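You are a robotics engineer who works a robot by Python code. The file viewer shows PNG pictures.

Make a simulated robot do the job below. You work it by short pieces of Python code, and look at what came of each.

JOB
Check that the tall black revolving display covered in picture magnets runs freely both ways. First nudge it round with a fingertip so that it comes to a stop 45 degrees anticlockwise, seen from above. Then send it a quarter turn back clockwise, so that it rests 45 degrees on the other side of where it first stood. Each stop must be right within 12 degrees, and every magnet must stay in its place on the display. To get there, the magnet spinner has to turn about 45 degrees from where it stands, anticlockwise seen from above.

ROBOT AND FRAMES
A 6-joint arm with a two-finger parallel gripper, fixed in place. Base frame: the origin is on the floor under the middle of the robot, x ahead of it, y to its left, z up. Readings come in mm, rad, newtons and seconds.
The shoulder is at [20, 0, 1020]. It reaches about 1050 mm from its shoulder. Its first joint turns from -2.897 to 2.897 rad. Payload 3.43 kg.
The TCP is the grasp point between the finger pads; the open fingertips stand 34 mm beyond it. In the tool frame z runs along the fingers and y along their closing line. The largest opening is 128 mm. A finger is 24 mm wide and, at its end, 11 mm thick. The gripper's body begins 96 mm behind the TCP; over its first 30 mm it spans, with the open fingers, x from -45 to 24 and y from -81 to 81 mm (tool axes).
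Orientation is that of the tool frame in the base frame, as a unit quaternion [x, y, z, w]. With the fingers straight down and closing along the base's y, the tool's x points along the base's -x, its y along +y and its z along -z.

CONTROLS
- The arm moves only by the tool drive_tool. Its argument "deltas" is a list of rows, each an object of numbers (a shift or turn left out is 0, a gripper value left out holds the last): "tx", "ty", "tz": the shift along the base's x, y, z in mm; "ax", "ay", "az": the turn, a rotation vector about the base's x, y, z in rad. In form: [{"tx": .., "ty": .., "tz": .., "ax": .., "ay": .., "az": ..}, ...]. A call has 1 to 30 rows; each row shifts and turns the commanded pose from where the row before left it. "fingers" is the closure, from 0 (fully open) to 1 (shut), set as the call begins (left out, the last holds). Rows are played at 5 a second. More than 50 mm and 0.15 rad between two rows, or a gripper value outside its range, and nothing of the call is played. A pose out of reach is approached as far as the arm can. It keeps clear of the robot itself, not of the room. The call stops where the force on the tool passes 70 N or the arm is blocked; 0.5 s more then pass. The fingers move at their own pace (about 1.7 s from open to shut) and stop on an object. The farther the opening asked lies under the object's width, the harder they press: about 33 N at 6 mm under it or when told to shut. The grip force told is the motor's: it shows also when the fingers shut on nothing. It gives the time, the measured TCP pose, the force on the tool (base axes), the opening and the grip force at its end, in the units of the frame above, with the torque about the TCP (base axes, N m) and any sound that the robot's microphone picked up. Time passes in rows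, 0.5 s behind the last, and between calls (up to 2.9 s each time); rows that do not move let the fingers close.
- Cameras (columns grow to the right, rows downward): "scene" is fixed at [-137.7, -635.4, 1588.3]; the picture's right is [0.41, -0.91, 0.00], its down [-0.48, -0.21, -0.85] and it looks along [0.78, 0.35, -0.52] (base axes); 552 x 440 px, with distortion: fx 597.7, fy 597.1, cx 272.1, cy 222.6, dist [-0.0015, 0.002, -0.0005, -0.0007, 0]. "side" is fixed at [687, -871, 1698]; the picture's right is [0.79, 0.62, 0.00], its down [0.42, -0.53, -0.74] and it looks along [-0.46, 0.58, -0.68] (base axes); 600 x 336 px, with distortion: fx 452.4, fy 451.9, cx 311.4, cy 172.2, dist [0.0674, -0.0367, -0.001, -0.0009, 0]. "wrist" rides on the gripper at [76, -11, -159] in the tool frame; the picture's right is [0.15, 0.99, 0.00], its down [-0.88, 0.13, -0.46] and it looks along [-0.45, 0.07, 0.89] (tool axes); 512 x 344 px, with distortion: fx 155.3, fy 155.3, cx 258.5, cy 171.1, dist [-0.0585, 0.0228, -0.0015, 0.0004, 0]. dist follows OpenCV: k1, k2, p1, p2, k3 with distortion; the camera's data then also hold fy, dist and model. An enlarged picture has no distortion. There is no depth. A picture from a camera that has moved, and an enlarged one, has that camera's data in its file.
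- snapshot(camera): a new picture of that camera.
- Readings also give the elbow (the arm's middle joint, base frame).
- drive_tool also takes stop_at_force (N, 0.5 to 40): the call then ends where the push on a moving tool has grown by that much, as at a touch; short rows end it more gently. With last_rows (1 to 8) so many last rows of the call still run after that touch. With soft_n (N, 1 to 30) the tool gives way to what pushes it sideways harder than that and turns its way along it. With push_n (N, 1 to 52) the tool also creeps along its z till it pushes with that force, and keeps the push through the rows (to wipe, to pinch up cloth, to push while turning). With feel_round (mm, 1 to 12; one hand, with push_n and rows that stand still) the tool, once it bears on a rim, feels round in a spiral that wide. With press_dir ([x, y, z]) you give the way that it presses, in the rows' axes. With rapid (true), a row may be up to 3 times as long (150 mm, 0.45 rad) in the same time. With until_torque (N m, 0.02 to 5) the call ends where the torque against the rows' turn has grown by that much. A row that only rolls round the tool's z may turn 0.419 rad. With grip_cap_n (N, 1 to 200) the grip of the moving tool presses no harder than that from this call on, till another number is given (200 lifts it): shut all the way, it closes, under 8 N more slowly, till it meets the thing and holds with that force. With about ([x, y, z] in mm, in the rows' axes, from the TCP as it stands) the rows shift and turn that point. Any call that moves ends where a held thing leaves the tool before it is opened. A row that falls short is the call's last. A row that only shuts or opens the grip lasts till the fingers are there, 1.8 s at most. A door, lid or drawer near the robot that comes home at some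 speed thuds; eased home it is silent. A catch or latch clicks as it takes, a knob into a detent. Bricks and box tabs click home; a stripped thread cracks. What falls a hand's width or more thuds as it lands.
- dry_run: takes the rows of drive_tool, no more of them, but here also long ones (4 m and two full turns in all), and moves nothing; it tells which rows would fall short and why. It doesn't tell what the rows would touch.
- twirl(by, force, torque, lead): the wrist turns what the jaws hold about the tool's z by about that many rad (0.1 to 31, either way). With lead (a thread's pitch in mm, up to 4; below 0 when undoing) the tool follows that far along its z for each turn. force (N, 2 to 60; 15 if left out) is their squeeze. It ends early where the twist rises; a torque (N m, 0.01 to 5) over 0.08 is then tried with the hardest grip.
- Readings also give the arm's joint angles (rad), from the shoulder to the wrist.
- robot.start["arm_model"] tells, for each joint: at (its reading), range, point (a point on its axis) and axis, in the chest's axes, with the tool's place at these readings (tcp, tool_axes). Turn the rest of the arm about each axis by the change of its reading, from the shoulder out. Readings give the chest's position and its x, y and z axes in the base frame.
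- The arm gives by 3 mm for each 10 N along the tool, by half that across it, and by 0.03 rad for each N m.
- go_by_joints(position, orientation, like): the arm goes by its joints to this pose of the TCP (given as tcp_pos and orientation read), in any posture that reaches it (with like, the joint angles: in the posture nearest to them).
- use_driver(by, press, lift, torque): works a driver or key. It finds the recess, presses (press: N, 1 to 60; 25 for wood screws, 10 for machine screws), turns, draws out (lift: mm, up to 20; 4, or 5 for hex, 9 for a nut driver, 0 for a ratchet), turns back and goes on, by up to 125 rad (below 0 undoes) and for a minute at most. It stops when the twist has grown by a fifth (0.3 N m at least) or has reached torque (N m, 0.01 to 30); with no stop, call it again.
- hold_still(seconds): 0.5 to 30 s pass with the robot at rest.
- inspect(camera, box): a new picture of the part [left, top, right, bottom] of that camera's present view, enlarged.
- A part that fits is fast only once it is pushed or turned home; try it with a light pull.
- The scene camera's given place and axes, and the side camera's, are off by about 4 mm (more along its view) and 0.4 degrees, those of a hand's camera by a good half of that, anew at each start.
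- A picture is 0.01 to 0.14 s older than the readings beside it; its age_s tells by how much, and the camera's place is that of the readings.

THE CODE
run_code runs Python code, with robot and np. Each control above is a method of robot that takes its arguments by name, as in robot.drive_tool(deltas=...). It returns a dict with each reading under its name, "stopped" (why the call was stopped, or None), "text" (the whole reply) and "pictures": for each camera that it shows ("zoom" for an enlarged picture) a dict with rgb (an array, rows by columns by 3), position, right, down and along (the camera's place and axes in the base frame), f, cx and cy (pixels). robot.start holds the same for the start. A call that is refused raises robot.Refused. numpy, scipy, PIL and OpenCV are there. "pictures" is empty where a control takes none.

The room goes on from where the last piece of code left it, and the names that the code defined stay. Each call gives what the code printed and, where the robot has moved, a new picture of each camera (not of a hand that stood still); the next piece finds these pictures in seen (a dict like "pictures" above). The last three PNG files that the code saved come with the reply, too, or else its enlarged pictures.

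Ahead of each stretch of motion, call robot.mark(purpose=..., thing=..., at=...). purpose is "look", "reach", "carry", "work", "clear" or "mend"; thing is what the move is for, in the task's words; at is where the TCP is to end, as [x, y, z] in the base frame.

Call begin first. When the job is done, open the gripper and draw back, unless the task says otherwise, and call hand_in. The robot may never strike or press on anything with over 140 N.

Request:
begin()

```text
The code runs in /workdir/runs/start0.
t: 0.0
tcp_pos: [219.3, -308.7, 1287.6]
orientation: [0.0, 1.0, 0.001, 0.0]
wrist_force: [0.8, 1.0, 0.5]
torque: [0.02, -0.02, -0.03]
grip_width: 128.1
gripper_force: 0.0
joint angles: [0.997, -0.145, 0.0, 1.51, 0.0, 1.775, -0.997]
elbow: [12.0, 15.4, 1420.6]
chest position: [0.5, -0.4, 1018.1]
chest axes: [[1.0, 0.0002, -0.0001], [-0.0002, 1.0, 0.0], [0.0001, 0.0, 1.0]]
at 0 s; pictures: scene, wrist, side
```

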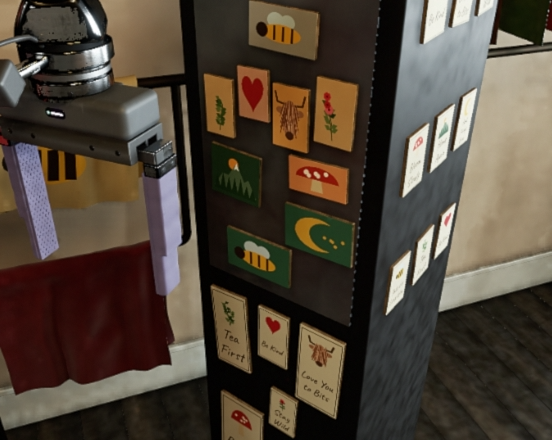

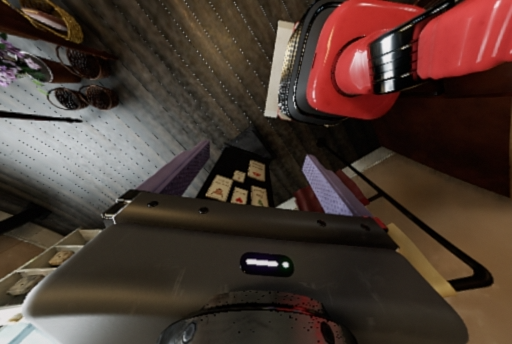

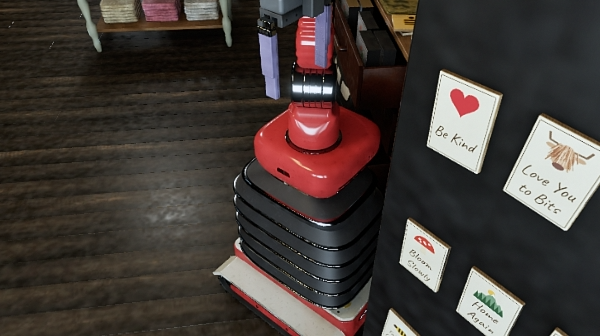

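```python
import cv2, json
from PIL import Image
print(robot.start.keys())
print(robot.start['arm_model'])
P0=robot.start['pictures']
for k,p in P0.items():
    print(k,{a:b for a,b in p.items() if a!='rgb'})
    Image.fromarray(p['rgb']).resize((p['rgb'].shape[1]*2,p['rgb'].shape[0]*2),Image.LANCZOS).save(f's_{k}.png')
```

```text
dict_keys(['stopped', 'text', 't', 'tcp_pos', 'orientation', 'wrist_force', 'torque', 'grip_width', 'gripper_force', 'joint angles', 'elbow', 'chest position', 'chest axes', 'pictures', 'arm_model'])
{'at': [0.99606, -0.14434, 0.0, 1.50988, -0.00017, 1.77535, -0.99623], 'range': [[-2.86234, 2.86234], [-1.46608, 2.05949], [0.0, 0.0], [0.03491, 2.56563], [-2.86234, 2.86234], [-2.00713, 2.00713], [-3.00197, 3.00197]], 'point': [[19.9, 0.0, -173.5], [19.9, 0.0, 1.5], [10.5, 14.4, 119.8], [10.2, 14.8, 401.5], [74.2, -83.9, 466.9], [219.5, -308.3, 522.6], [219.5, -308.4, 452.6]], 'axis': [[0.0001, 0.0, -1.0], [0.8394, 0.5436, 0.0001], [0.0, 0.0, 0.0], [0.8394, 0.5436, 0.0001], [0.5321, -0.8218, 0.2038], [0.8394, 0.5435, -0.0001], [0.0003, -0.0007, -1.0]], 'slides': [False, False, False, False, False, False, False], 'tcp': [219.6, -308.5, 271.6], 'tool_axes': [[-1.0, -0.0001, -0.0003], [-0.0001, 1.0, -0.0007], [0.0003, -0.0007, -1.0]]}
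scene {'position': array([-137.7, -635.4, 1588.3]), 'right': array([ 0.4054, -0.9141,  0.    ]), 'down': array([-0.4794, -0.2126, -0.8514]), 'along': array([ 0.7783,  0.3452, -0.5245]), 'f': 597.7, 'cx': 272.1, 'cy': 222.6, 'fy': 597.1, 'dist': array([-0.0015,  0.002 , -0.0005, -0.0007,  0.    ]), 'model': 'radial', 'age_s': 0.091}
wrist {'position': array([ 144.6, -320.1, 1447.2]), 'right': array([-1.461e-01,  9.893e-01,  1.000e-04]), 'down': array([0.8804, 0.13  , 0.4559]), 'along': array([ 0.4511,  0.0666, -0.89  ]), 'f': 155.3, 'cx': 258.5, 'cy': 171.1, 'fy': 155.3, 'dist': array([-0.0585,  0.0228, -0.0015,  0.0004,  0.    ]), 'model': 'radial', 'age_s': 0.03}
side {'position': array([ 687., -871., 1698.]), 'right': array([0.7864, 0.6177, 0.    ]), 'down': array([ 0.4177, -0.5318, -0.7367]), 'along': array([-0.4551,  0.5793, -0.6762]), 'f': 452.4, 'cx': 311.4, 'cy': 172.2, 'fy': 451.9, 'dist': array([ 0.0674, -0.0367, -0.001 , -0.0009,  0.    ]), 'model': 'radial', 'age_s': 0.118}
at 0 s; pictures: s_scene.png, s_wrist.png, s_side.png
```

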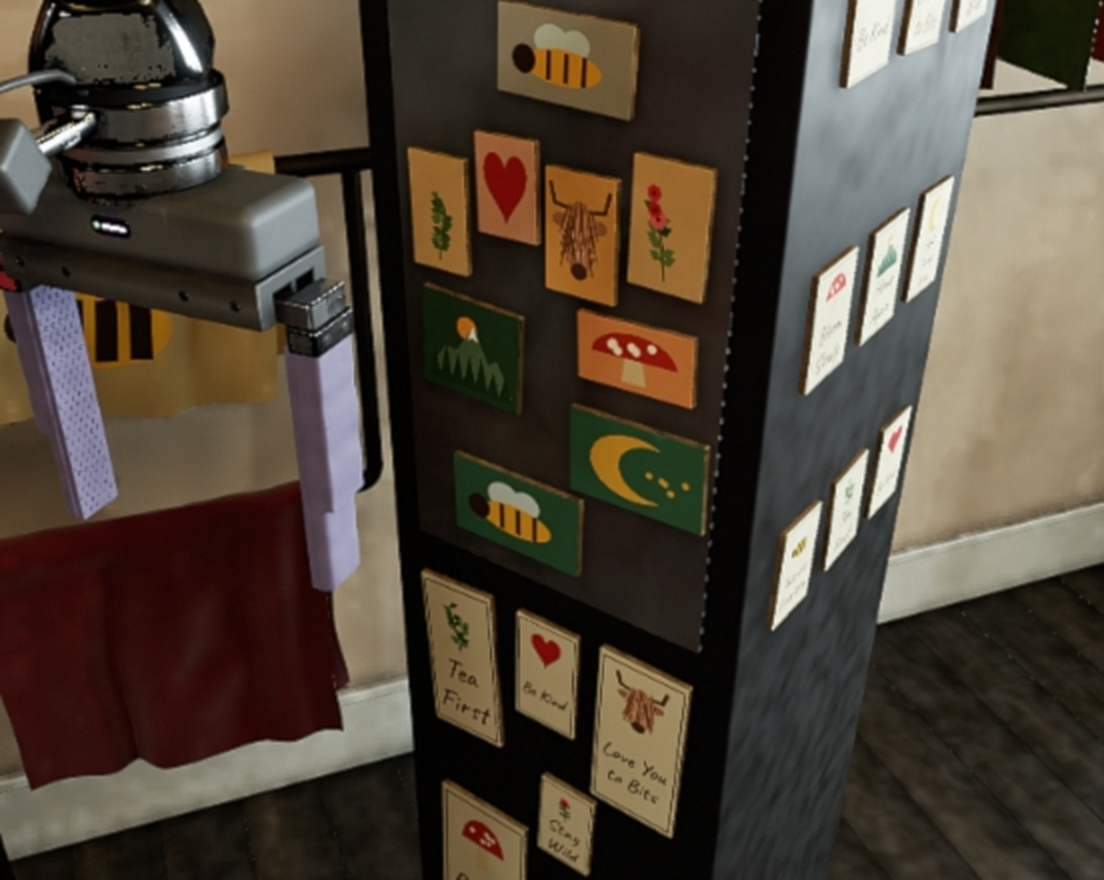

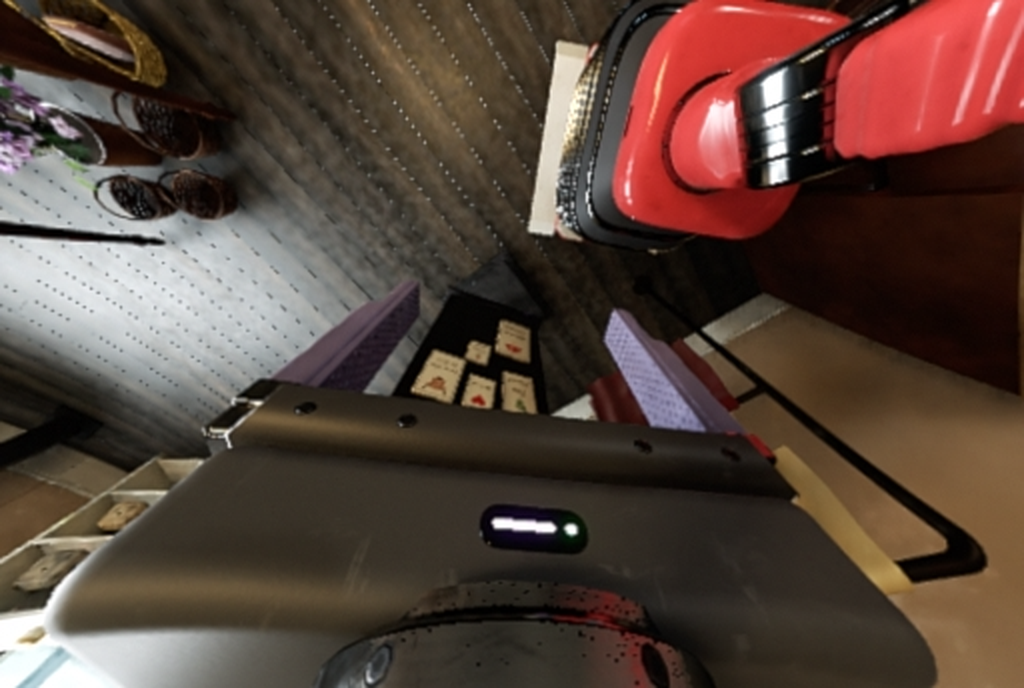

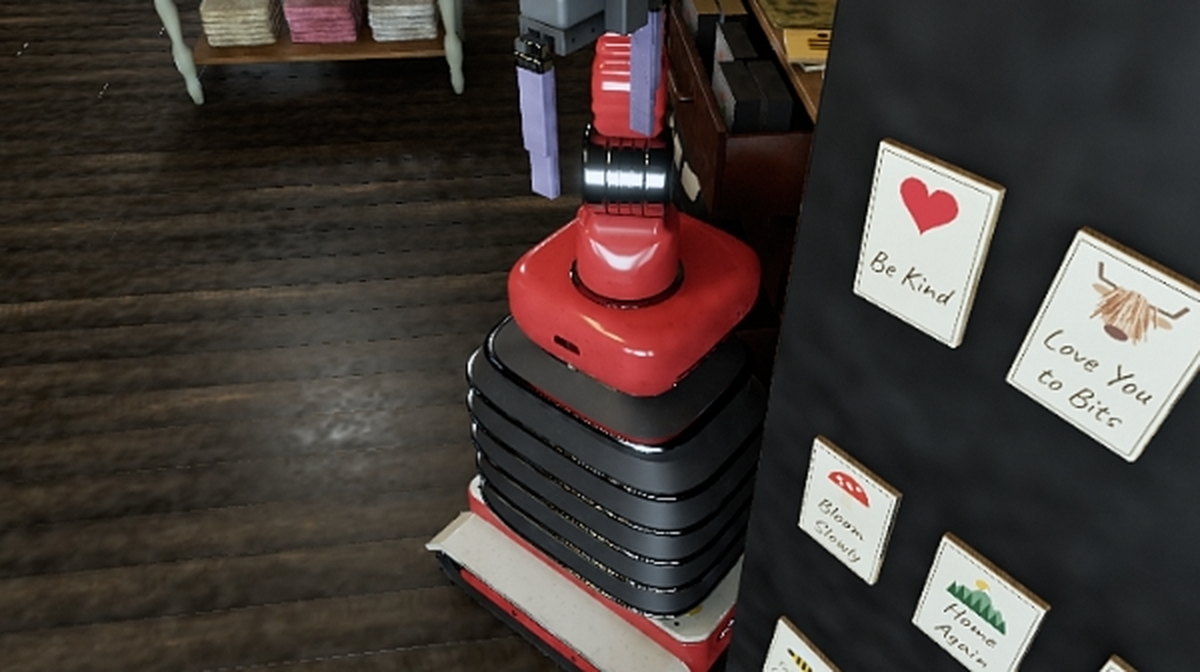

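```python
Z={}
def zoom(name,cam,box):
    r=robot.inspect(camera=cam,box=box)
    p=r['pictures']['zoom']; Z[name]=p
    Image.fromarray(p['rgb']).save(name+'.png')
    print(name,p['rgb'].shape,{a:b for a,b in p.items() if a!='rgb'})
    return p
zoom('a','scene',[370,70,500,210])
zoom('b','side',[360,190,560,336])
zoom('c','scene',[370,190,500,330]);
```

```text
a (443, 552, 3) {'position': array([-137.7, -635.4, 1588.3]), 'right': array([ 0.4054, -0.9141,  0.    ]), 'down': array([-0.4794, -0.2126, -0.8514]), 'along': array([ 0.7783,  0.3452, -0.5245]), 'f': 1887.3, 'cx': -239.0, 'cy': 482.4, 'age_s': 0.091}
b (332, 600, 3) {'position': array([ 687., -871., 1698.]), 'right': array([0.7864, 0.6177, 0.    ]), 'down': array([ 0.4177, -0.5318, -0.7367]), 'along': array([-0.4551,  0.5793, -0.6762]), 'f': 1035.1, 'cx': -35.5, 'cy': -40.6, 'age_s': 0.118}
c (443, 552, 3) {'position': array([-137.7, -635.4, 1588.3]), 'right': array([ 0.4054, -0.9141,  0.    ]), 'down': array([-0.4794, -0.2126, -0.8514]), 'along': array([ 0.7783,  0.3452, -0.5245]), 'f': 1887.3, 'cx': -239.0, 'cy': 102.9, 'age_s': 0.091}
at 0 s; pictures: a.png, b.png, c.png
```

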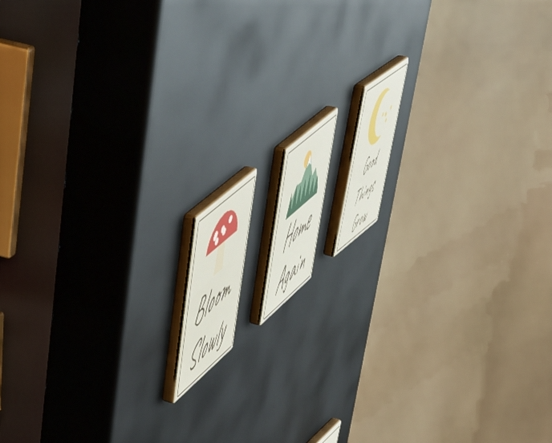

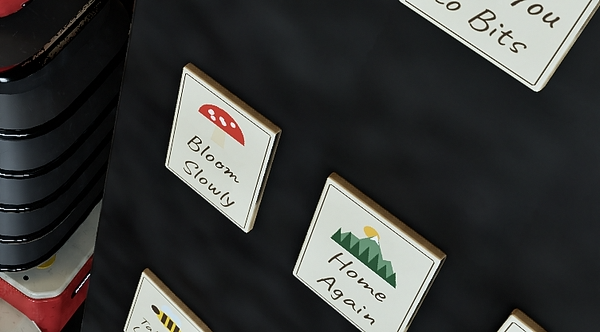

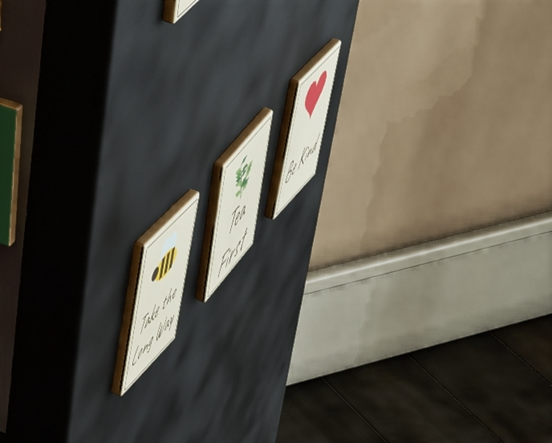

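```python
np.set_printoptions(precision=2,suppress=True,linewidth=160)
def ray(p,u,v):
    f=p['f'];fy=p.get('fy',f)
    if 'dist' in p and p['dist'] is not None:
        K=np.array([[f,0,p['cx']],[0,fy,p['cy']],[0,0,1.]])
        x,y=cv2.undistortPoints(np.array([[[u,v]]],float),K,np.array(p['dist']))[0,0]
    else: x,y=(u-p['cx'])/f,(v-p['cy'])/fy
    d=x*np.array(p['right'])+y*np.array(p['down'])+np.array(p['along'])
    return np.array(p['position'],float),d/np.linalg.norm(d)
def proj(p,X):
    X=np.atleast_2d(X).astype(float)-p['position']
    c=np.stack([X@p['right'],X@p['down'],X@p['along']],1)
    f=p['f'];fy=p.get('fy',f)
    K=np.array([[f,0,p['cx']],[0,fy,p['cy']],[0,0,1.]])
    return cv2.projectPoints(c,np.zeros(3),np.zeros(3),K,np.array(p.get('dist',np.zeros(5)),float))[0][:,0]
def tri(*rs):
    A=0;b=0
    for o,d in rs:
        M=np.eye(3)-np.outer(d,d);A=A+M;b=b+M@o
    X=np.linalg.solve(A,b)
    return X,[round(float(np.linalg.norm(np.cross(X-o,d))),1) for o,d in rs]
pairs=[((194,216),(184,67)),((257,168),(277,133)),((232,347),(247,233)),((174,403),(165,164)),
((284,150),(329,177)),((338,107),(442,260)),((259,325),(293,273))]
pts=[]
for a,b in pairs:
    X,e=tri(ray(Z['a'],*a),ray(Z['b'],*b));print(X,e);pts.append(X)
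X,e=tri(ray(Z['c'],143,245),ray(Z['b'],143,272));print(X,e);pts.append(X)
S=P0['scene'];D=P0['side'];W=P0['wrist']
for a,b in [((849,87),(853,291)),((887,64),(955,348)),((906,54),(1006,379)),((936,39),(1131,462))]:
    X,e=tri(ray(S,a[0]/2-.25,a[1]/2-.25),ray(D,b[0]/2-.25,b[1]/2-.25));print(X,e);pts.append(X)
# azimuth of edges
for nm,p,l in [('L',S,[(361,5),(382,400),(418,860)]),('M',S,[(808,20),(765,430),(715,860)]),('R',S,[(985,60),(925,380),(833,860)]),('sideM',D,[(834,20),(780,330),(728,660)])]:
    print(nm,[round(np.degrees(np.arctan2(*ray(p,u/2,v/2)[1][1::-1])),2) for u,v in l])
for a,b in [((546,651),(480,400)),((479,835),(513,348)),((640,707),(436,384)),((565,807),(478,358))]:
    print(tri(ray(S,a[0]/2-.25,a[1]/2-.25),ray(W,b[0]/2-.25,b[1]/2-.25)))
zoom('d','wrist',[190,115,300,215])
zoom('e','scene',[170,0,400,220])
zoom('f','scene',[170,220,400,440]);
```

```text
[ 554.08 -514.29 1289.68] [1.1, 1.1]
[ 611.85 -526.42 1290.89] [0.1, 0.1]
[ 613.7  -527.32 1206.7 ] [0.9, 0.9]
[ 555.27 -515.31 1206.37] [0.4, 0.4]
[ 642.48 -532.39 1288.19] [0.6, 0.6]
[ 700.35 -544.94 1289.7 ] [0.4, 0.4]
[ 643.78 -533.22 1204.78] [0.8, 0.8]
[ 556.66 -515.08 1091.65] [1.4, 1.4]
[ 557.15 -516.23 1405.93] [0.3, 0.3]
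[ 615.19 -526.8  1406.87] [0.1, 0.1]
[ 641.64 -533.46 1407.66] [0.0, 0.0]
[ 699.56 -544.22 1404.51] [1.3, 1.3]
L [np.float64(32.25), np.float64(32.77), np.float64(32.88)]
M [np.float64(11.91), np.float64(11.77), np.float64(11.85)]
R [np.float64(4.04), np.float64(4.01), np.float64(4.04)]
sideM [np.float64(114.84), np.float64(115.09), np.float64(115.2)]
(array([ 540.81, -337.5 ,  937.99]), [2.7, 2.7])
(array([ 543.24, -270.39,  685.53]), [5.7, 5.7])
(array([ 516.84, -428.1 ,  933.63]), [3.5, 3.5])
(array([ 540.18, -358.87,  768.12]), [5.8, 5.8])
d (346, 512, 3) {'position': array([ 144.6, -320.1, 1447.2]), 'right': array([-0.15,  0.99,  0.  ]), 'down': array([0.88, 0.13, 0.46]), 'along': array([ 0.45,  0.07, -0.89]), 'f': 528.0, 'cx': 303.1, 'cy': 193.6, 'age_s': 0.03}
e (443, 552, 3) {'position': array([-137.7, -635.4, 1588.3]), 'right': array([ 0.41, -0.91,  0.  ]), 'down': array([-0.48, -0.21, -0.85]), 'along': array([ 0.78,  0.35, -0.52]), 'f': 1202.3, 'cx': 249.8, 'cy': 448.1, 'age_s': 0.091}
f (443, 552, 3) {'position': array([-137.7, -635.4, 1588.3]), 'right': array([ 0.41, -0.91,  0.  ]), 'down': array([-0.48, -0.21, -0.85]), 'along': array([ 0.78,  0.35, -0.52]), 'f': 1200.4, 'cx': 249.8, 'cy': 5.2, 'age_s': 0.091}
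at 0 s; pictures: d.png, e.png, f.png
```

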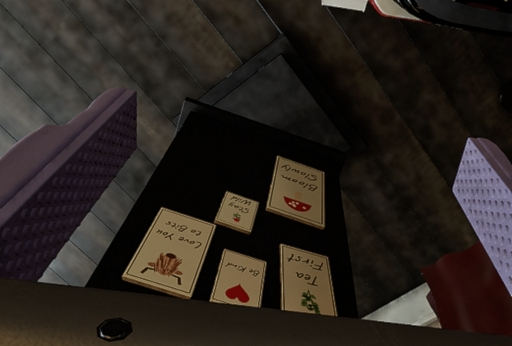

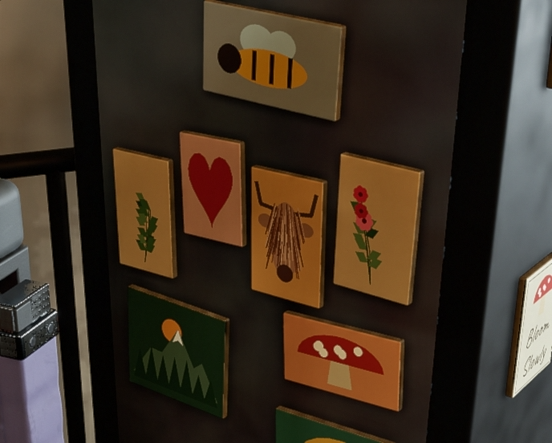

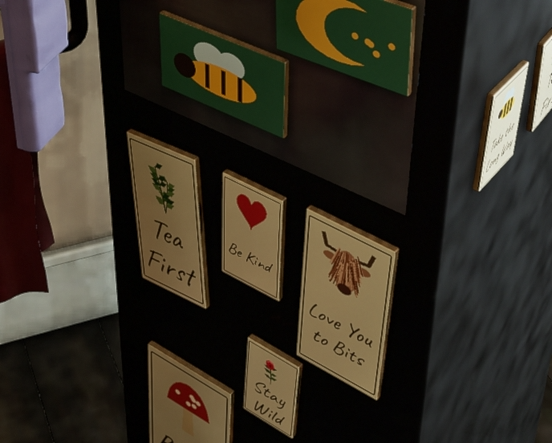

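```python
pts=np.array(pts)
c=pts[:,:2].mean(0);u,s,vt=np.linalg.svd(pts[:,:2]-c);print('faceB dir',np.degrees(np.arctan2(vt[0,1],vt[0,0])),c)
C=np.array([709.5,-370.3]);H=166.;A0=168.2
def fr(th):
    a=np.radians(A0+th);n=np.array([np.cos(a),np.sin(a),0]);t=np.array([-np.sin(a),np.cos(a),0]);return n,t
def fp(th,s,z,off=0):
    n,t=fr(th);return np.array([*C,z])+n*(H+off)+t*s
def rect(p,th,off=0,z0=600,z1=1500,sc=1,gam=.55):
    ss=np.arange(-220,220,1/sc);zz=np.arange(z1,z0,-1/sc);n,t=fr(th)
    SS,ZZ=np.meshgrid(ss,zz)
    X=np.array([*C,0])+n*(H+off)+SS[...,None]*t+ZZ[...,None]*np.array([0,0,1.])
    uv=proj(p,X.reshape(-1,3)).reshape(*SS.shape,2).astype(np.float32)
    im=cv2.remap(p['rgb'],uv[...,0],uv[...,1],cv2.INTER_CUBIC)
    im=(255*(im/255.)**gam).astype(np.uint8).copy()
    for z in range(z0,z1,50):
        cv2.line(im,(0,int((z1-z)*sc)),(12,int((z1-z)*sc)),(0,255,255));cv2.putText(im,str(z),(12,int((z1-z)*sc)+4),0,.35,(0,255,255))
    for s in range(-200,201,50):
        cv2.line(im,(int((s+220)*sc),0),(int((s+220)*sc),12),(0,255,255));cv2.putText(im,str(s),(int((s+220)*sc)-10,24),0,.35,(0,255,255))
    return im
Image.fromarray(np.hstack([rect(S,0,3),rect(S,90,3),rect(D,90,3)])).save('r.png')
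Image.fromarray((255*(S['rgb']/255.)**.45).astype(np.uint8)).resize((1104,880),Image.LANCZOS).save('g.png')
# rack
for a,b in [((352,160),(965,550)),((372,480),(760,388))]:
    print(tri(ray(S,a[0]/2-.25,a[1]/2-.25),ray(W,b[0]/2-.25,b[1]/2-.25)))
zoom('h','wrist',[280,110,512,310]);
```

```text
faceB dir -11.527984442846495 [ 615.98 -527.47]
(array([  40.05, -518.67, 1519.88]), [0.5, 0.5])
(array([  83.63, -453.66, 1479.05]), [69.1, 69.1])
h (346, 512, 3) {'position': array([ 144.6, -320.1, 1447.2]), 'right': array([-0.15,  0.99,  0.  ]), 'down': array([0.88, 0.13, 0.46]), 'along': array([ 0.45,  0.07, -0.89]), 'f': 258.8, 'cx': 28.4, 'cy': 104.9, 'age_s': 0.03}
at 0 s; pictures: r.png, g.png, h.png
```

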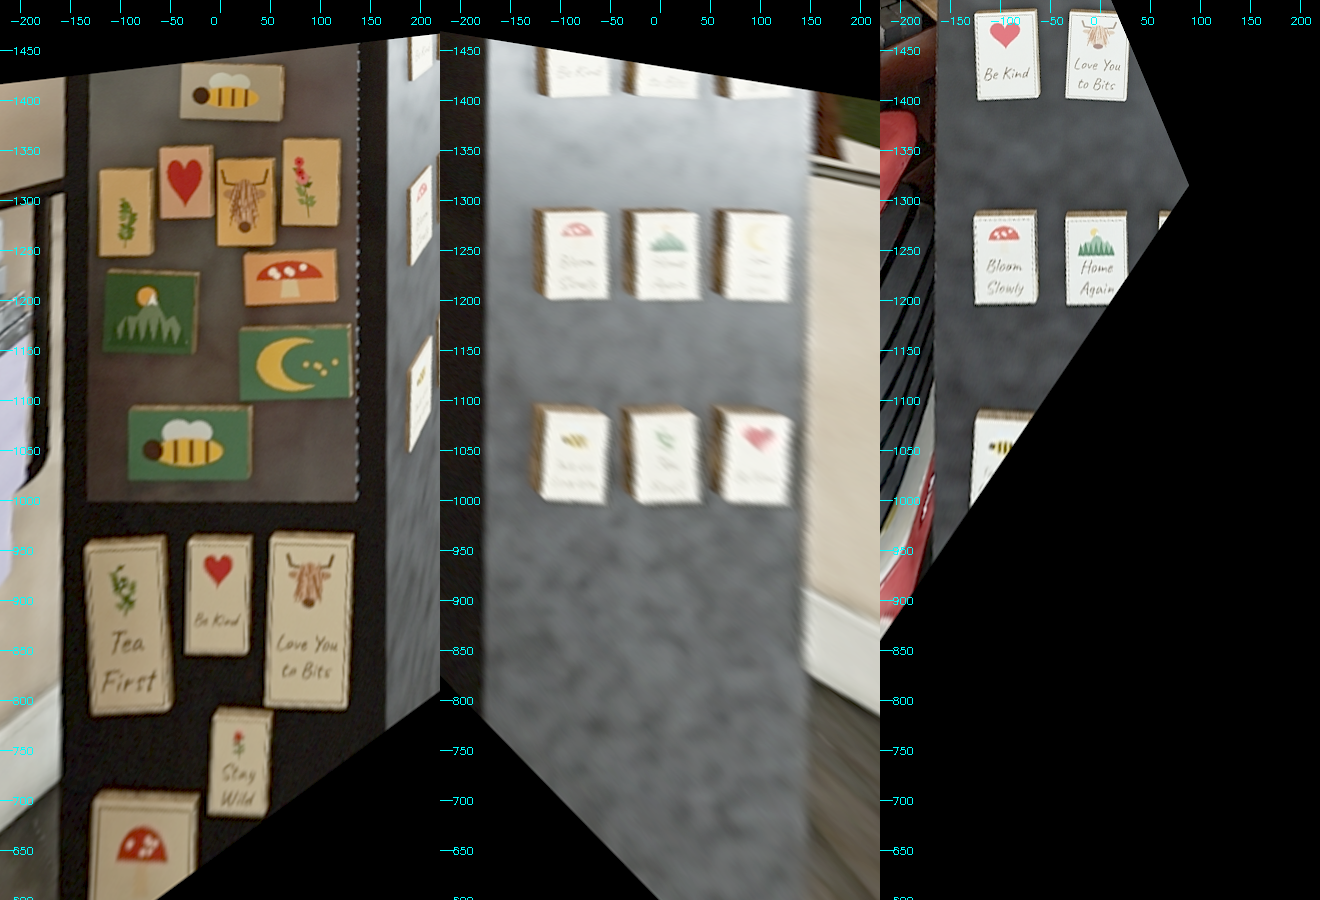

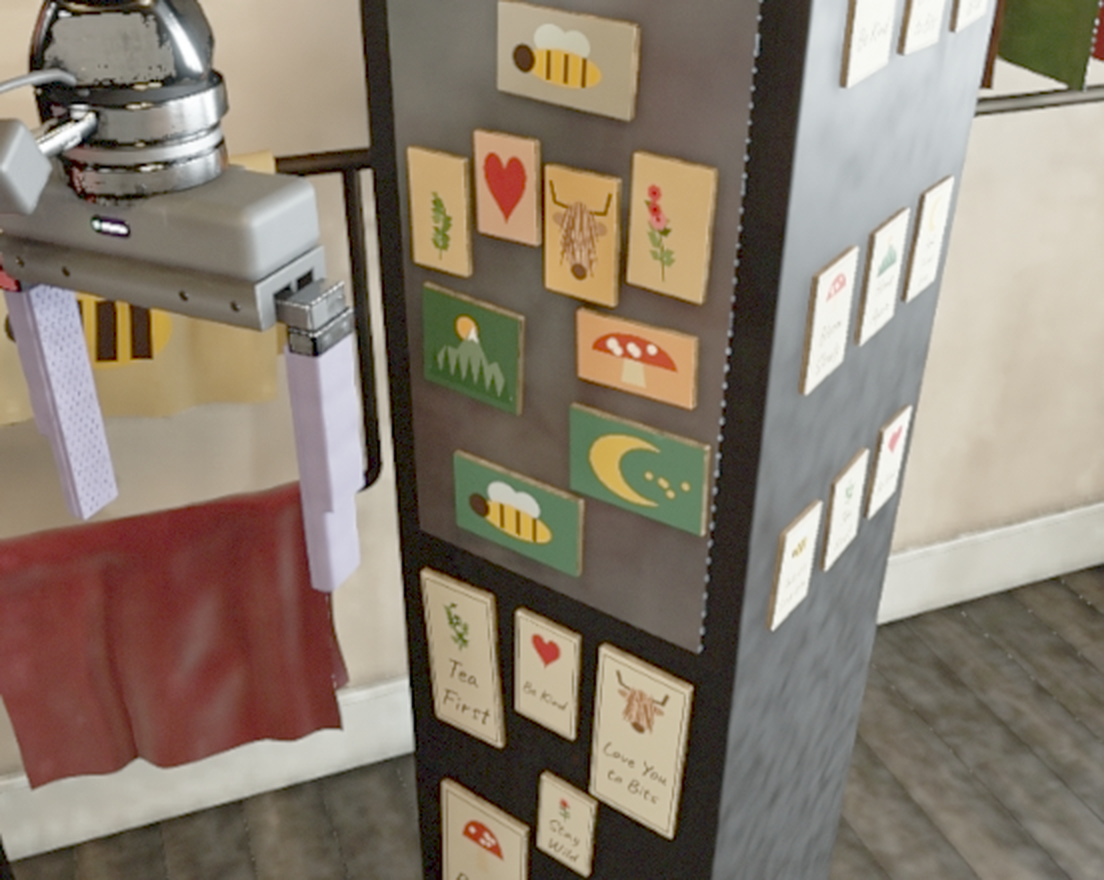

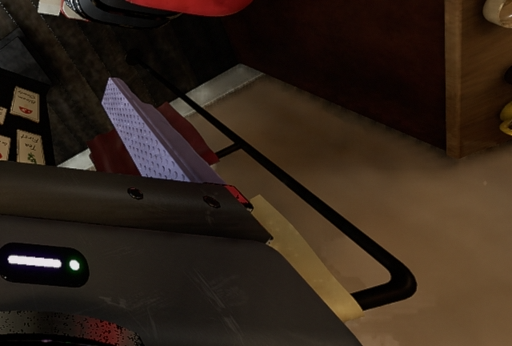

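```python
def onz(p,u,v,z):
    o,d=ray(p,u,v);return o+d*(z-o[2])/d[2]
print('rack foot',onz(W,321.5,143,0),'wall',onz(W,380,147,0),onz(W,280,205,0),onz(S,10,428,0),onz(S,200,377,0),onz(S,445,310,0),onz(S,550,283,0))
print('base plate',[onz(Z['d'],u,v,30) for u,v in[(285,37),(205,95),(365,130)]])
def edge_az(p,u0,v0,u1,v1,w=5):
    g=(p['rgb'].astype(float)/255).mean(2)
    out=[]
    for v in range(v0,v1,max(1,(v1-v0)//8)):
        uc=int(round(u0+(u1-u0)*(v-v0)/(v1-v0)))
        d=np.abs(np.diff(g[v,uc-w:uc+w+1]));i=d.argmax();lo=max(i-1,0);hi=min(i+2,len(d))
        ue=uc-w+.5+(d[lo:hi]*np.arange(lo,hi)).sum()/d[lo:hi].sum()
        r=ray(p,ue,v)[1];out.append(np.degrees(np.arctan2(r[1],r[0])))
    return np.array(out)
print('L',edge_az(S,180,2,184,66),edge_az(S,196,255,206,370))
print('M',edge_az(S,404,5,372,320))
print('R',edge_az(S,486,65,446,270))
print('sideM',edge_az(D,417,10,409,55),edge_az(D,371,285,366,315))
# finger check
from scipy.spatial.transform import Rotation as Rot
R0=Rot.from_quat(robot.start['orientation']);T0=np.array(robot.start['tcp_pos'])
tips=np.array([[x,sy*y,34] for sy in(-1,1) for x in(-12,12) for y in(64,75)])
for nm,cam,box in[('i','scene',[10,200,200,310]),('j','side',[240,30,350,110])]:
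    p=zoom(nm,cam,box);im=p['rgb'].copy()
    for u,v in proj(p,T0+R0.apply(tips)):cv2.circle(im,(int(round(u)),int(round(v))),2,(0,255,0),-1)
    Image.fromarray(im).save(nm+'.png')
```

```text
rack foot [487.55 346.39   0.  ] wall [436.26 946.15   0.  ] [1287.55  106.11    0.  ] [708.66 671.52   0.  ] [1153.44  218.62   -0.  ] [1881.61 -514.62    0.  ] [2250.56 -900.45    0.  ]
base plate [array([ 414.14, -328.21,   30.  ]), array([ 600.7 , -525.72,   30.  ]), array([636.43, -69.75,  30.  ])]
L [32.37 32.38 32.38 32.39 32.37 32.4  32.4  32.4 ] [32.53 32.53 32.53 32.54 32.57 32.58 32.58 32.59 32.62]
M [11.82 11.81 11.84 11.83 11.87 11.86 11.89 11.88 11.92]
R [4.15 4.43 4.46 4.49 4.16 4.17 4.49 4.52 4.18]
sideM [114.91 114.96 114.85 114.98 114.98 115.05 114.9  115.03 114.94] [115.33 115.37 115.37 115.34 115.38 115.42 115.74 116.04 116.2  115.88]
i (443, 552, 3) {'position': array([-137.7, -635.4, 1588.3]), 'right': array([ 0.41, -0.91,  0.  ]), 'down': array([-0.48, -0.21, -0.85]), 'along': array([ 0.78,  0.35, -0.52]), 'f': 1737.8, 'cx': 761.4, 'cy': 127.0, 'age_s': 0.091}
j (332, 600, 3) {'position': array([ 687., -871., 1698.]), 'right': array([0.79, 0.62, 0.  ]), 'down': array([ 0.42, -0.53, -0.74]), 'along': array([-0.46,  0.58, -0.68]), 'f': 1893.9, 'cx': 368.1, 'cy': 591.7, 'age_s': 0.118}
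at 0 s; pictures: i.png, j.png
```

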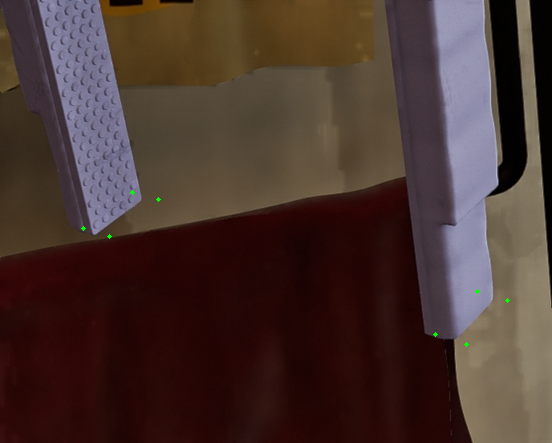

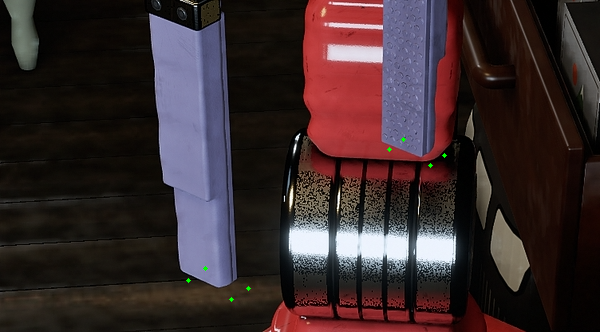

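```python
from scipy.optimize import least_squares
def adj(p,x):
    q=dict(p);R=Rot.from_rotvec(np.radians(x[3:6]))
    q['position']=np.array(p['position'])+x[:3]
    for k in('right','down','along'):q[k]=R.apply(np.array(p[k]))
    return q
def edge_px(p,u0,v0,u1,v1,w=5):
    g=(p['rgb'].astype(float)/255).mean(2);out=[]
    for v in range(v0,v1,max(1,(v1-v0)//4)):
        uc=int(round(u0+(u1-u0)*(v-v0)/(v1-v0)))
        d=np.abs(np.diff(g[v,uc-w:uc+w+1]));i=d.argmax();lo=max(i-1,0);hi=min(i+2,len(d))
        out.append((uc-w+.5+(d[lo:hi]*np.arange(lo,hi)).sum()/d[lo:hi].sum(),v))
    return out
EL=edge_px(S,180,2,184,66)+edge_px(S,196,255,206,370);EM=edge_px(S,404,5,372,320);ER=edge_px(S,486,65,446,270,7)
ED=edge_px(D,417,10,409,55)+edge_px(D,371,285,369,300)
tipobs=[('i',0,[-12,64,34],(95,235)),('i',0,[12,64,34],(142,199)),('i',0,[-12,-64,34],(423,333)),('i',0,[12,-75,34],(494,299)),('i',0,[-12,-75,34],(453,342)),
('j',1,[12,-75,34],(179,272)),('j',1,[-12,-75,34],(221,290)),('j',1,[-12,-64,34],(238,279)),('j',1,[12,64,34],(381,141)),('j',1,[-12,64,34],(421,157))]
def corners(x):
    a=np.radians(x[14]);n=np.array([np.cos(a),np.sin(a)]);t=np.array([-n[1],n[0]]);c=x[12:14];h=x[15]
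    return c+h*(n-t),c+h*(n+t),c+h*(t-n),n,t
def res(x):
    xs=[x[:6],x[6:12]];r=list(x[:3]/4)+list(x[3:6]/.35)+list(x[6:9]/4)+list(x[9:12]/.35)
    for nm,k,pt,uv in tipobs:r+=list((proj(adj(Z[nm],xs[k]),T0+R0.apply(pt))[0]-uv)/2.5)
    L,M,Rr,n,t=corners(x);s=adj(S,xs[0]);d=adj(D,xs[1])
    for cam,E,P in((s,EL,L),(s,EM,M),(s,ER,Rr),(d,ED,M)):
        for u,v in E:
            o,w=ray(cam,u,v);w=w[:2]/np.linalg.norm(w[:2]);e=P-o[:2];r.append((w[0]*e[1]-w[1]*e[0])/1.5)
    za=adj(Z['a'],xs[0]);zb=adj(Z['b'],xs[1])
    for a,b in pairs:
        r1=ray(za,*a);r2=ray(zb,*b);X,_=tri(r1,r2);m=np.cross(r1[1],r2[1])
        r.append((r1[0]-r2[0])@m/np.linalg.norm(m)/1.);r.append(((X[:2]-x[12:14])@t-x[15]-x[16])/.5)
    r.append((x[16]-6)/2)
    return r
sol=least_squares(res,np.r_[np.zeros(12),709,-370,168.2,164,6]);xx=sol.x;print(xx,sol.cost)
XS,XD=xx[:6],xx[6:12];C=xx[12:14];A0=xx[14];H=xx[15]
Sa=adj(S,XS);Da=adj(D,XD)
Image.fromarray(np.hstack([rect(Sa,0,0),rect(Sa,0,7),rect(Sa,90,6)])).save('r.png')
for z in(750,850):print('red towel top',onz(Sa,0,270,z),onz(Sa,150,242,z))
for z in(1100,1200):print('bar',onz(Sa,138,82,z),onz(Sa,180,79,z),onz(W,485,278,z))
AM=robot.start['arm_model'];CH=np.array(robot.start['chest position'])
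def fk(q,full=False):
    T=np.eye(4);ps=[]
    for i in range(7):
        a=np.array(AM['axis'][i]);p=np.array(AM['point'][i]);ps.append(T[:3,:3]@p+T[:3,3]+CH)
        if not a.any():continue
        R=Rot.from_rotvec(a/np.linalg.norm(a)*(q[i]-AM['at'][i])).as_matrix()
        M=np.eye(4);M[:3,:3]=R;M[:3,3]=p-R@p;T=T@M
    P=T[:3,:3]@AM['tcp']+T[:3,3]+CH;R=Rot.from_matrix(T[:3,:3]@np.array(AM['tool_axes']).T)
    return (P,R,np.array(ps)) if full else (P,R)
def ik(P,R,q0):
    def f(q):
        p,r=fk(q);return np.r_[p-P,300*(r*R.inv()).as_rotvec(),q[2]]
    s=least_squares(f,q0);return s.x,s.cost
def ori(az,tilt):
    return Rot.from_euler('z',az,degrees=True)*Rot.from_euler('y',-(90-tilt),degrees=True)*Rot.from_quat([0,1,0,0])
q=np.array([1.1,.4,0,2,1,-1,-1.])
for th,s,off,az in[(0,115,100,-15),(0,115,0,-12),(22,115,0,0),(45,115,0,15),(45,0,80,15),(45,-130,0,15),(22,-130,0,2),(0,-130,0,-12),(-22,-130,0,-25),(-45,-130,0,-38)]:
    R=ori(az,10);P=fp(th,s,1045,off)-R.apply([0,0,34]);q,c=ik(P,R,q);print(th,s,P,q,round(c,2),fk(q,True)[2][[3,5]].ravel())
```

```text
[  -8.59  -12.02    7.91   -0.2    -0.57   -0.02    2.64   -4.72    4.88   -0.12   -0.4    -0.24  716.99 -380.34  168.18  165.37    8.35] 1367.5529506506384
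red towel top [660.81 418.32 750.  ] [914.01 161.22 750.  ]
red towel top [565.43 292.38 850.  ] [788.71  65.66 850.  ]
bar [1106.91  286.41 1100.  ] [1175.02  200.87 1100.  ] [ 656.55  644.85 1100.  ]
bar [ 854.36   98.21 1200.  ] [ 908.74   29.91 1200.  ] [ 509.1   366.93 1200.  ]
0 115 [ 401.34 -429.85 1050.9 ] [ 1.2   0.22  0.    2.3  -1.13 -1.07  0.56] 0.0 [  66.54 -119.33 1399.13  162.56 -365.87 1094.39]
0 115 [ 498.81 -452.05 1050.9 ] [ 1.04  0.36  0.    2.09 -1.06 -0.98  0.6 ] 0.0 [ 110.92 -153.74 1378.22  257.01 -400.66 1094.39]
22 115 [ 541.05 -522.74 1050.9 ] [ 1.09  0.6   0.    1.68 -1.38 -1.09  0.86] 0.0 [ 140.24 -229.57 1325.27  293.85 -522.76 1094.39]
45 115 [ 609.16 -575.75 1050.9 ] [ 1.07  0.94  0.    1.05 -1.64 -1.28  1.18] 0.0 [ 186.37 -303.8  1221.38  370.39 -639.77 1094.39]
45 0 [ 479.27 -523.27 1050.9 ] [ 1.21  0.68 -0.    1.54 -1.65 -1.39  0.94] 0.0 [ 119.29 -264.38 1303.94  240.5  -587.28 1094.39]
45 -130 [ 475.09 -370.68 1050.9 ] [ 1.11  0.4  -0.    2.03 -1.54 -1.31  0.73] 0.0 [ 105.51 -171.84 1371.28  236.32 -434.68 1094.39]
22 -130 [ 497.79 -282.76 1050.9 ] [ 0.9   0.18 -0.    2.36 -1.12 -1.08  0.54] 0.0 [  89.96  -88.44 1403.95  250.74 -291.39 1094.4 ]
0 -130 [ 549.01 -212.25 1050.9 ] [ 0.51  0.1   0.    2.48 -0.39 -0.86  0.21] 0.0 [  89.86  -39.35 1411.99  307.22 -160.84 1094.41]
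-22 -130 [ 621.63 -166.13 1050.9 ] [ 0.16  0.21 -0.    2.33  0.38 -0.82 -0.21] 0.0 [ 139.11  -19.73 1401.5   397.6   -61.64 1094.42]
-45 -130 [ 708.92 -150.17 1050.9 ] [-0.01  0.41  0.    2.    0.92 -0.87 -0.57] 0.0 [ 217.54    0.54 1368.09  514.15    2.04 1094.44]
at 0 s; pictures: r.png
```

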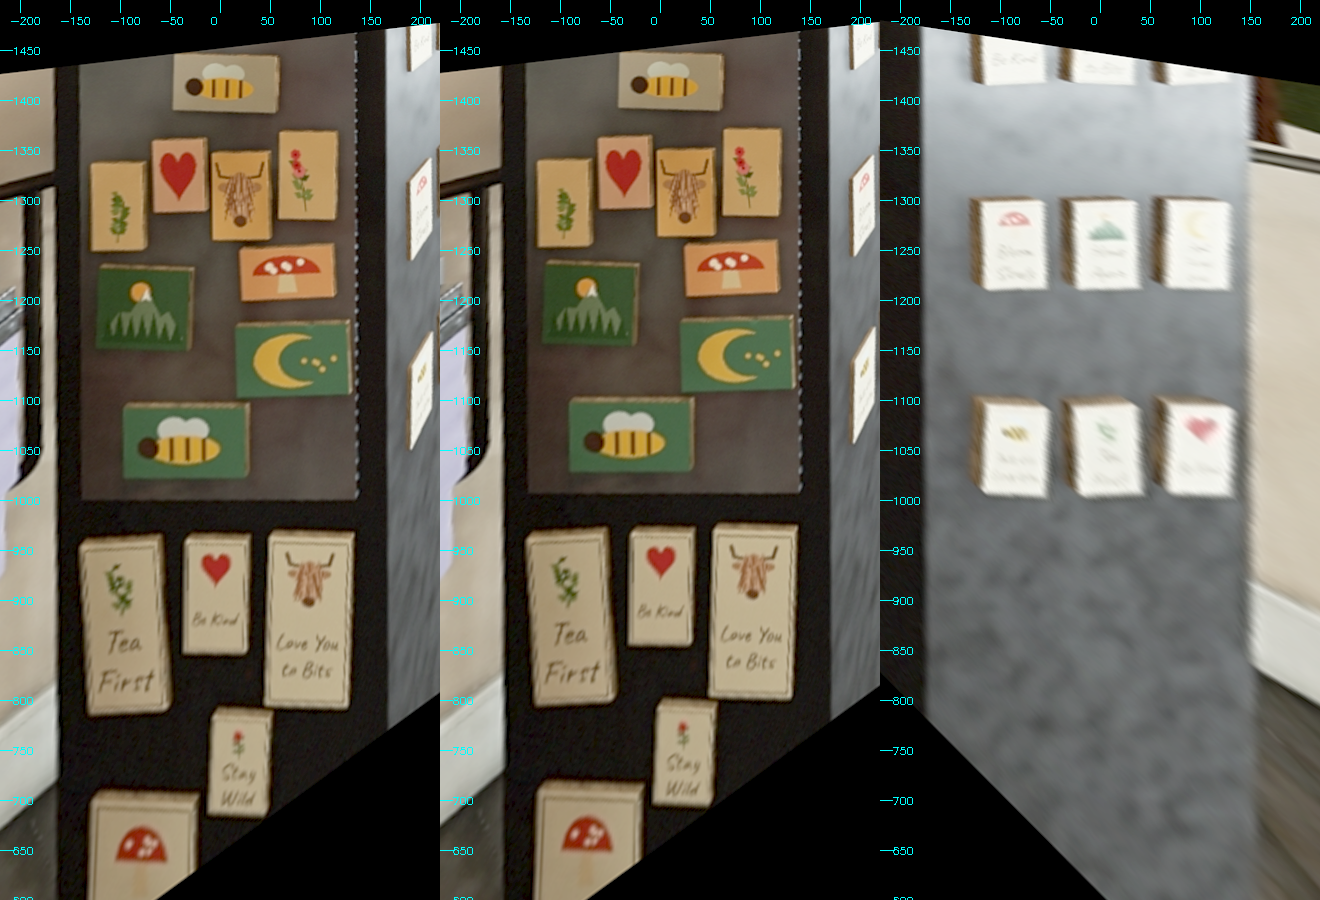

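```python
tipobs=[(n,k,([-p[0],p[1],p[2]] if n=='i' else p),uv) for n,k,p,uv in tipobs]
sol=least_squares(res,np.r_[np.zeros(12),709,-370,168.2,164,6],loss='soft_l1');xx=sol.x;print(xx,sol.cost);print(np.array(res(xx)))
XS,XD=xx[:6],xx[6:12];C=xx[12:14];A0=xx[14];H=xx[15]
Sa=adj(S,XS);Da=adj(D,XD)
Image.fromarray(np.hstack([rect(Sa,0,0,850,1300,1),rect(Sa,0,7,850,1300,1),rect(W,0,7,850,1300,1)])).save('r.png')
hand=np.array([[x,y,z] for x in(-45,30) for y in(-105,-50,0,50,105) for z in(-96,-160)]+[[x,y,z] for x in(-12,12) for y in(-78,78) for z in(34,-30)]+[[100,-11,-159]])
def coldist(X,th):
    n,t=fr(th);e=X-np.array([*C,0]);a=np.abs(e@n)-H;b=np.abs(e@t)-H
    return np.hypot(np.maximum(a,0),np.maximum(b,0))+np.minimum(np.maximum(a,b),0)
Rg=ori(-14,10);Pg=fp(0,115,1045,90)-Rg.apply([0,0,34]);qg,c=ik(Pg,Rg,np.array([1.2,.22,0,2.3,-1.13,-1.07,.56]))
qs=np.array(robot.start['joint angles']);print(Pg,qg)
for a in np.linspace(0,1,11):
    p,r=fk(qs+a*(qg-qs));print(round(a,1),p,coldist(p+r.apply(hand),0).min().round())
```

```text
[   1.29   -1.02   -3.34   -0.13   -0.31   -0.08    0.52   -1.2    -0.84    0.08   -0.34   -0.15  709.41 -374.89  168.25  162.73    6.92] 9.566690739181897
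[ 0.32 -0.26 -0.84 -0.36 -0.89 -0.23  0.13 -0.3  -0.21  0.24 -0.97 -0.41 -0.17 -0.13  0.79 -0.42 -0.29  0.27  0.15  0.12 -0.01  0.38 -0.07 -0.5   0.22  0.23
  0.34  0.02 -0.4  -0.06  0.12  0.09  0.1   0.03  0.27  0.01 -0.16  0.02 -0.2  -0.02 -0.23  0.02  0.02  0.05  0.08  0.16  0.48 -3.05  0.54 -2.91  0.68  0.3
  0.08  0.19  0.1  -0.3   0.03 -0.15 -0.1   0.07 -0.07  1.02 -0.85 -0.84 -0.2   0.23  0.59 -0.92  0.48  0.19 -0.77 -0.26  0.62  0.03  0.09  0.46]
[ 406.07 -427.92 1050.9 ] [ 1.19  0.23 -0.    2.29 -1.14 -1.08  0.57]
0.0 [ 219.79 -308.98 1289.9 ] 265.0
0.1 [ 225.58 -386.19 1250.3 ] 266.0
0.2 [ 228.72 -456.47 1219.03] 241.0
0.3 [ 235.1  -516.03 1194.51] 218.0
0.4 [ 248.92 -561.46 1173.79] 198.0
0.5 [ 271.73 -589.64 1153.63] 179.0
0.6 [ 302.19 -597.94 1131.7 ] 163.0
0.7 [ 336.45 -584.66 1107.62] 127.0
0.8 [ 369.01 -549.83 1083.34] 80.0
0.9 [ 393.96 -495.85 1062.82] 70.0
1.0 [ 406.07 -427.92 1050.9 ] 85.0
at 0 s; pictures: r.png
```

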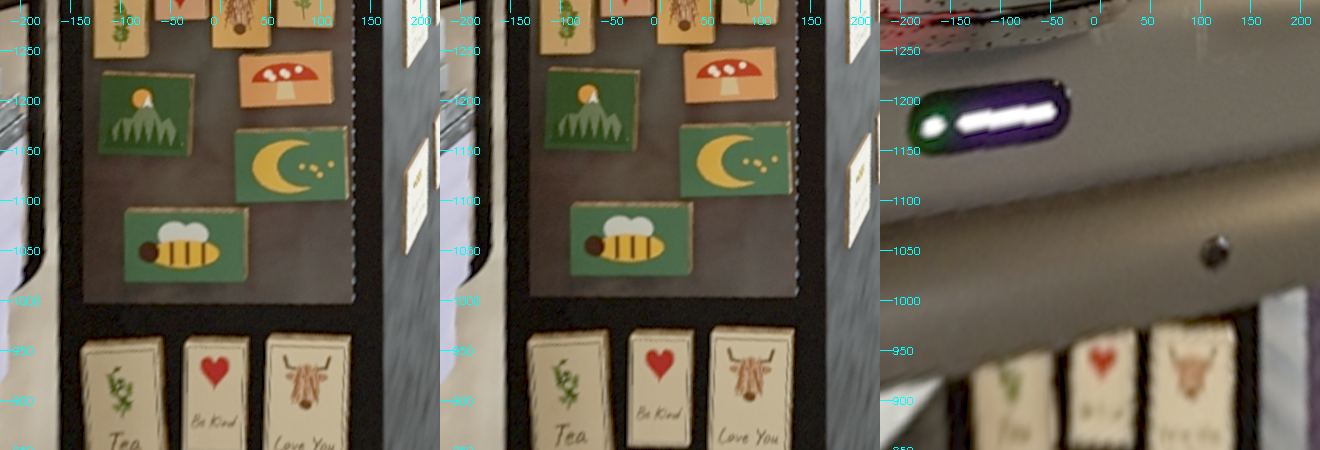

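```python
Rg=ori(-30,10);Pg=fp(0,100,1065,115)-Rg.apply([0,0,34]);qg,c=ik(Pg,Rg,np.array([1.1,.22,0,2.3,-.7,-.9,.4]))
print(Pg,qg)
dl=(Pg-T0)/np.linalg.norm(Pg-T0);cl=[]
for a in np.linspace(0,1,11):
    p,r=fk(qs+a*(qg-qs));cl.append(coldist(p+r.apply(hand),0).min());print(round(a,1),p,cl[-1].round(),np.linalg.norm(np.cross(p-T0,dl)).round())
assert min(cl)>50
robot.mark(purpose='reach',thing='magnet spinner',at=(fp(0,110,1045,0)-ori(-12,10).apply([0,0,34])).tolist())
r=robot.go_by_joints(position=Pg.tolist(),orientation=Rg.as_quat().tolist(),like=qg.tolist());print(r['text'])
```

```text
[ 388.14 -399.5  1070.9 ] [ 1.06  0.02 -0.    2.5  -0.71 -0.88  0.4 ]
0.0 [ 219.79 -308.98 1289.9 ] 265.0 2.0
0.1 [ 232.64 -366.76 1248.58] 261.0 45.0
0.2 [ 243.2  -418.67 1212.89] 243.0 86.0
0.3 [ 254.35 -462.25 1182.62] 218.0 119.0
0.4 [ 268.28 -495.24 1156.99] 198.0 142.0
0.5 [ 286.1  -515.64 1134.98] 173.0 152.0
0.6 [ 307.62 -521.84 1115.74] 144.0 147.0
0.7 [ 331.36 -512.84 1098.94] 115.0 128.0
0.8 [ 354.82 -488.52 1085.01] 95.0 96.0
0.9 [ 374.85 -449.95 1075.1 ] 85.0 52.0
1.0 [ 388.14 -399.5  1070.9 ] 89.0 0.0
t: 6.2
tcp_pos: [388.6, -399.8, 1071.2]
orientation: [0.2, 0.741, -0.166, 0.62]
wrist_force: [-0.3, 0.0, -0.1]
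torque: [0.02, 0.01, -0.02]
grip_width: 128.1
gripper_force: 0.0
joint angles: [1.063, 0.017, 0.0, 2.494, -0.719, -0.876, 0.408]
elbow: [40.5, -40.5, 1419.5]
chest position: [0.5, -0.4, 1018.1]
chest axes: [[1.0, 0.0001, -0.0001], [-0.0001, 1.0, 0.0], [0.0001, 0.0, 1.0]]
at 6 s; pictures: scene, wrist, side
```

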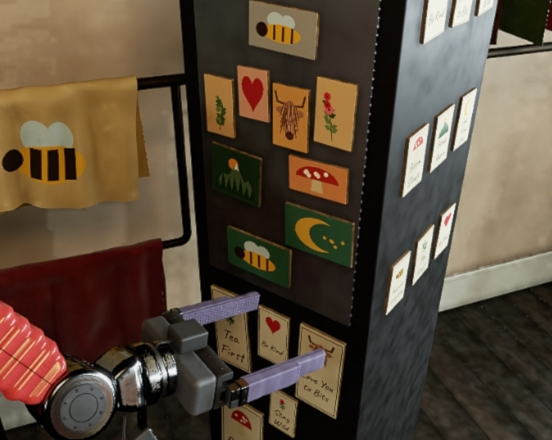

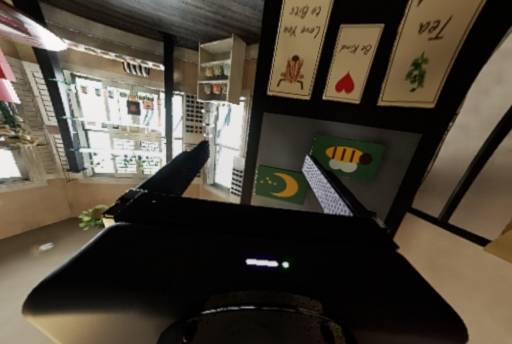

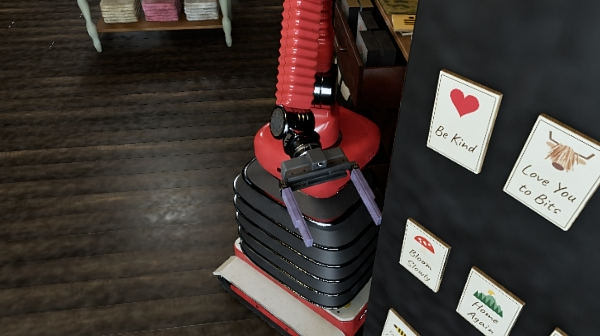

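```python
W1=seen['wrist'];S1=seen['scene']
Image.fromarray(np.hstack([rect(Sa,0,6,850,1300,1.5),rect(W1,0,6,850,1300,1.5)])).save('r.png')
def patch(p,th,z0=1180,z1=1400,off=7):
    SS,ZZ=np.meshgrid(np.arange(-135,135,2.),np.arange(z1,z0,-2.));n,t=fr(th)
    X=np.array([*C,0])+n*(H+off)+SS[...,None]*t+ZZ[...,None]*np.array([0,0,1.])
    e=X-p['position'];w=e@p['along'];u=(e@p['right']/w*p['f']+p['cx']).astype(np.float32);v=(e@p['down']/w*p['fy']+p['cy']).astype(np.float32)
    return cv2.remap(p['rgb'],u,v,cv2.INTER_LINEAR).astype(float)
TA=patch(Sa,0)
def ncc(a,b):
    a=a-a.mean((0,1));b=b-b.mean((0,1));return (a*b).sum()/np.sqrt((a*a).sum()*(b*b).sum()+1e-9)
def angle(p):
    p=adj(p,XS);ths=np.arange(-50,90,1.);sc=[ncc(TA,patch(p,t)) for t in ths];b=ths[np.argmax(sc)]
    ths=b+np.arange(-1,1.01,.1);sc=[ncc(TA,patch(p,t)) for t in ths];return round(ths[np.argmax(sc)],1),round(max(sc),2)
print(angle(S1))
print('rack far corner',tri(ray(adj(S1,XS),186,240),ray(W1,441,223)))
zoom('k','wrist',[380,0,512,280]);
```

```text
(np.float64(-0.0), np.float64(0.98))
rack far corner (array([ 486.32, -207.64, 1101.23]), [14.9, 14.9])
k (346, 512, 3) {'position': array([ 233.9, -324.9, 1022.8]), 'right': array([ 0.47,  0.87, -0.14]), 'down': array([-0.19,  0.26,  0.95]), 'along': array([ 0.86, -0.42,  0.29]), 'f': 185.9, 'cx': 106.2, 'cy': 209.5, 'age_s': 0.048}
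at 6 s; pictures: r.png, k.png
```

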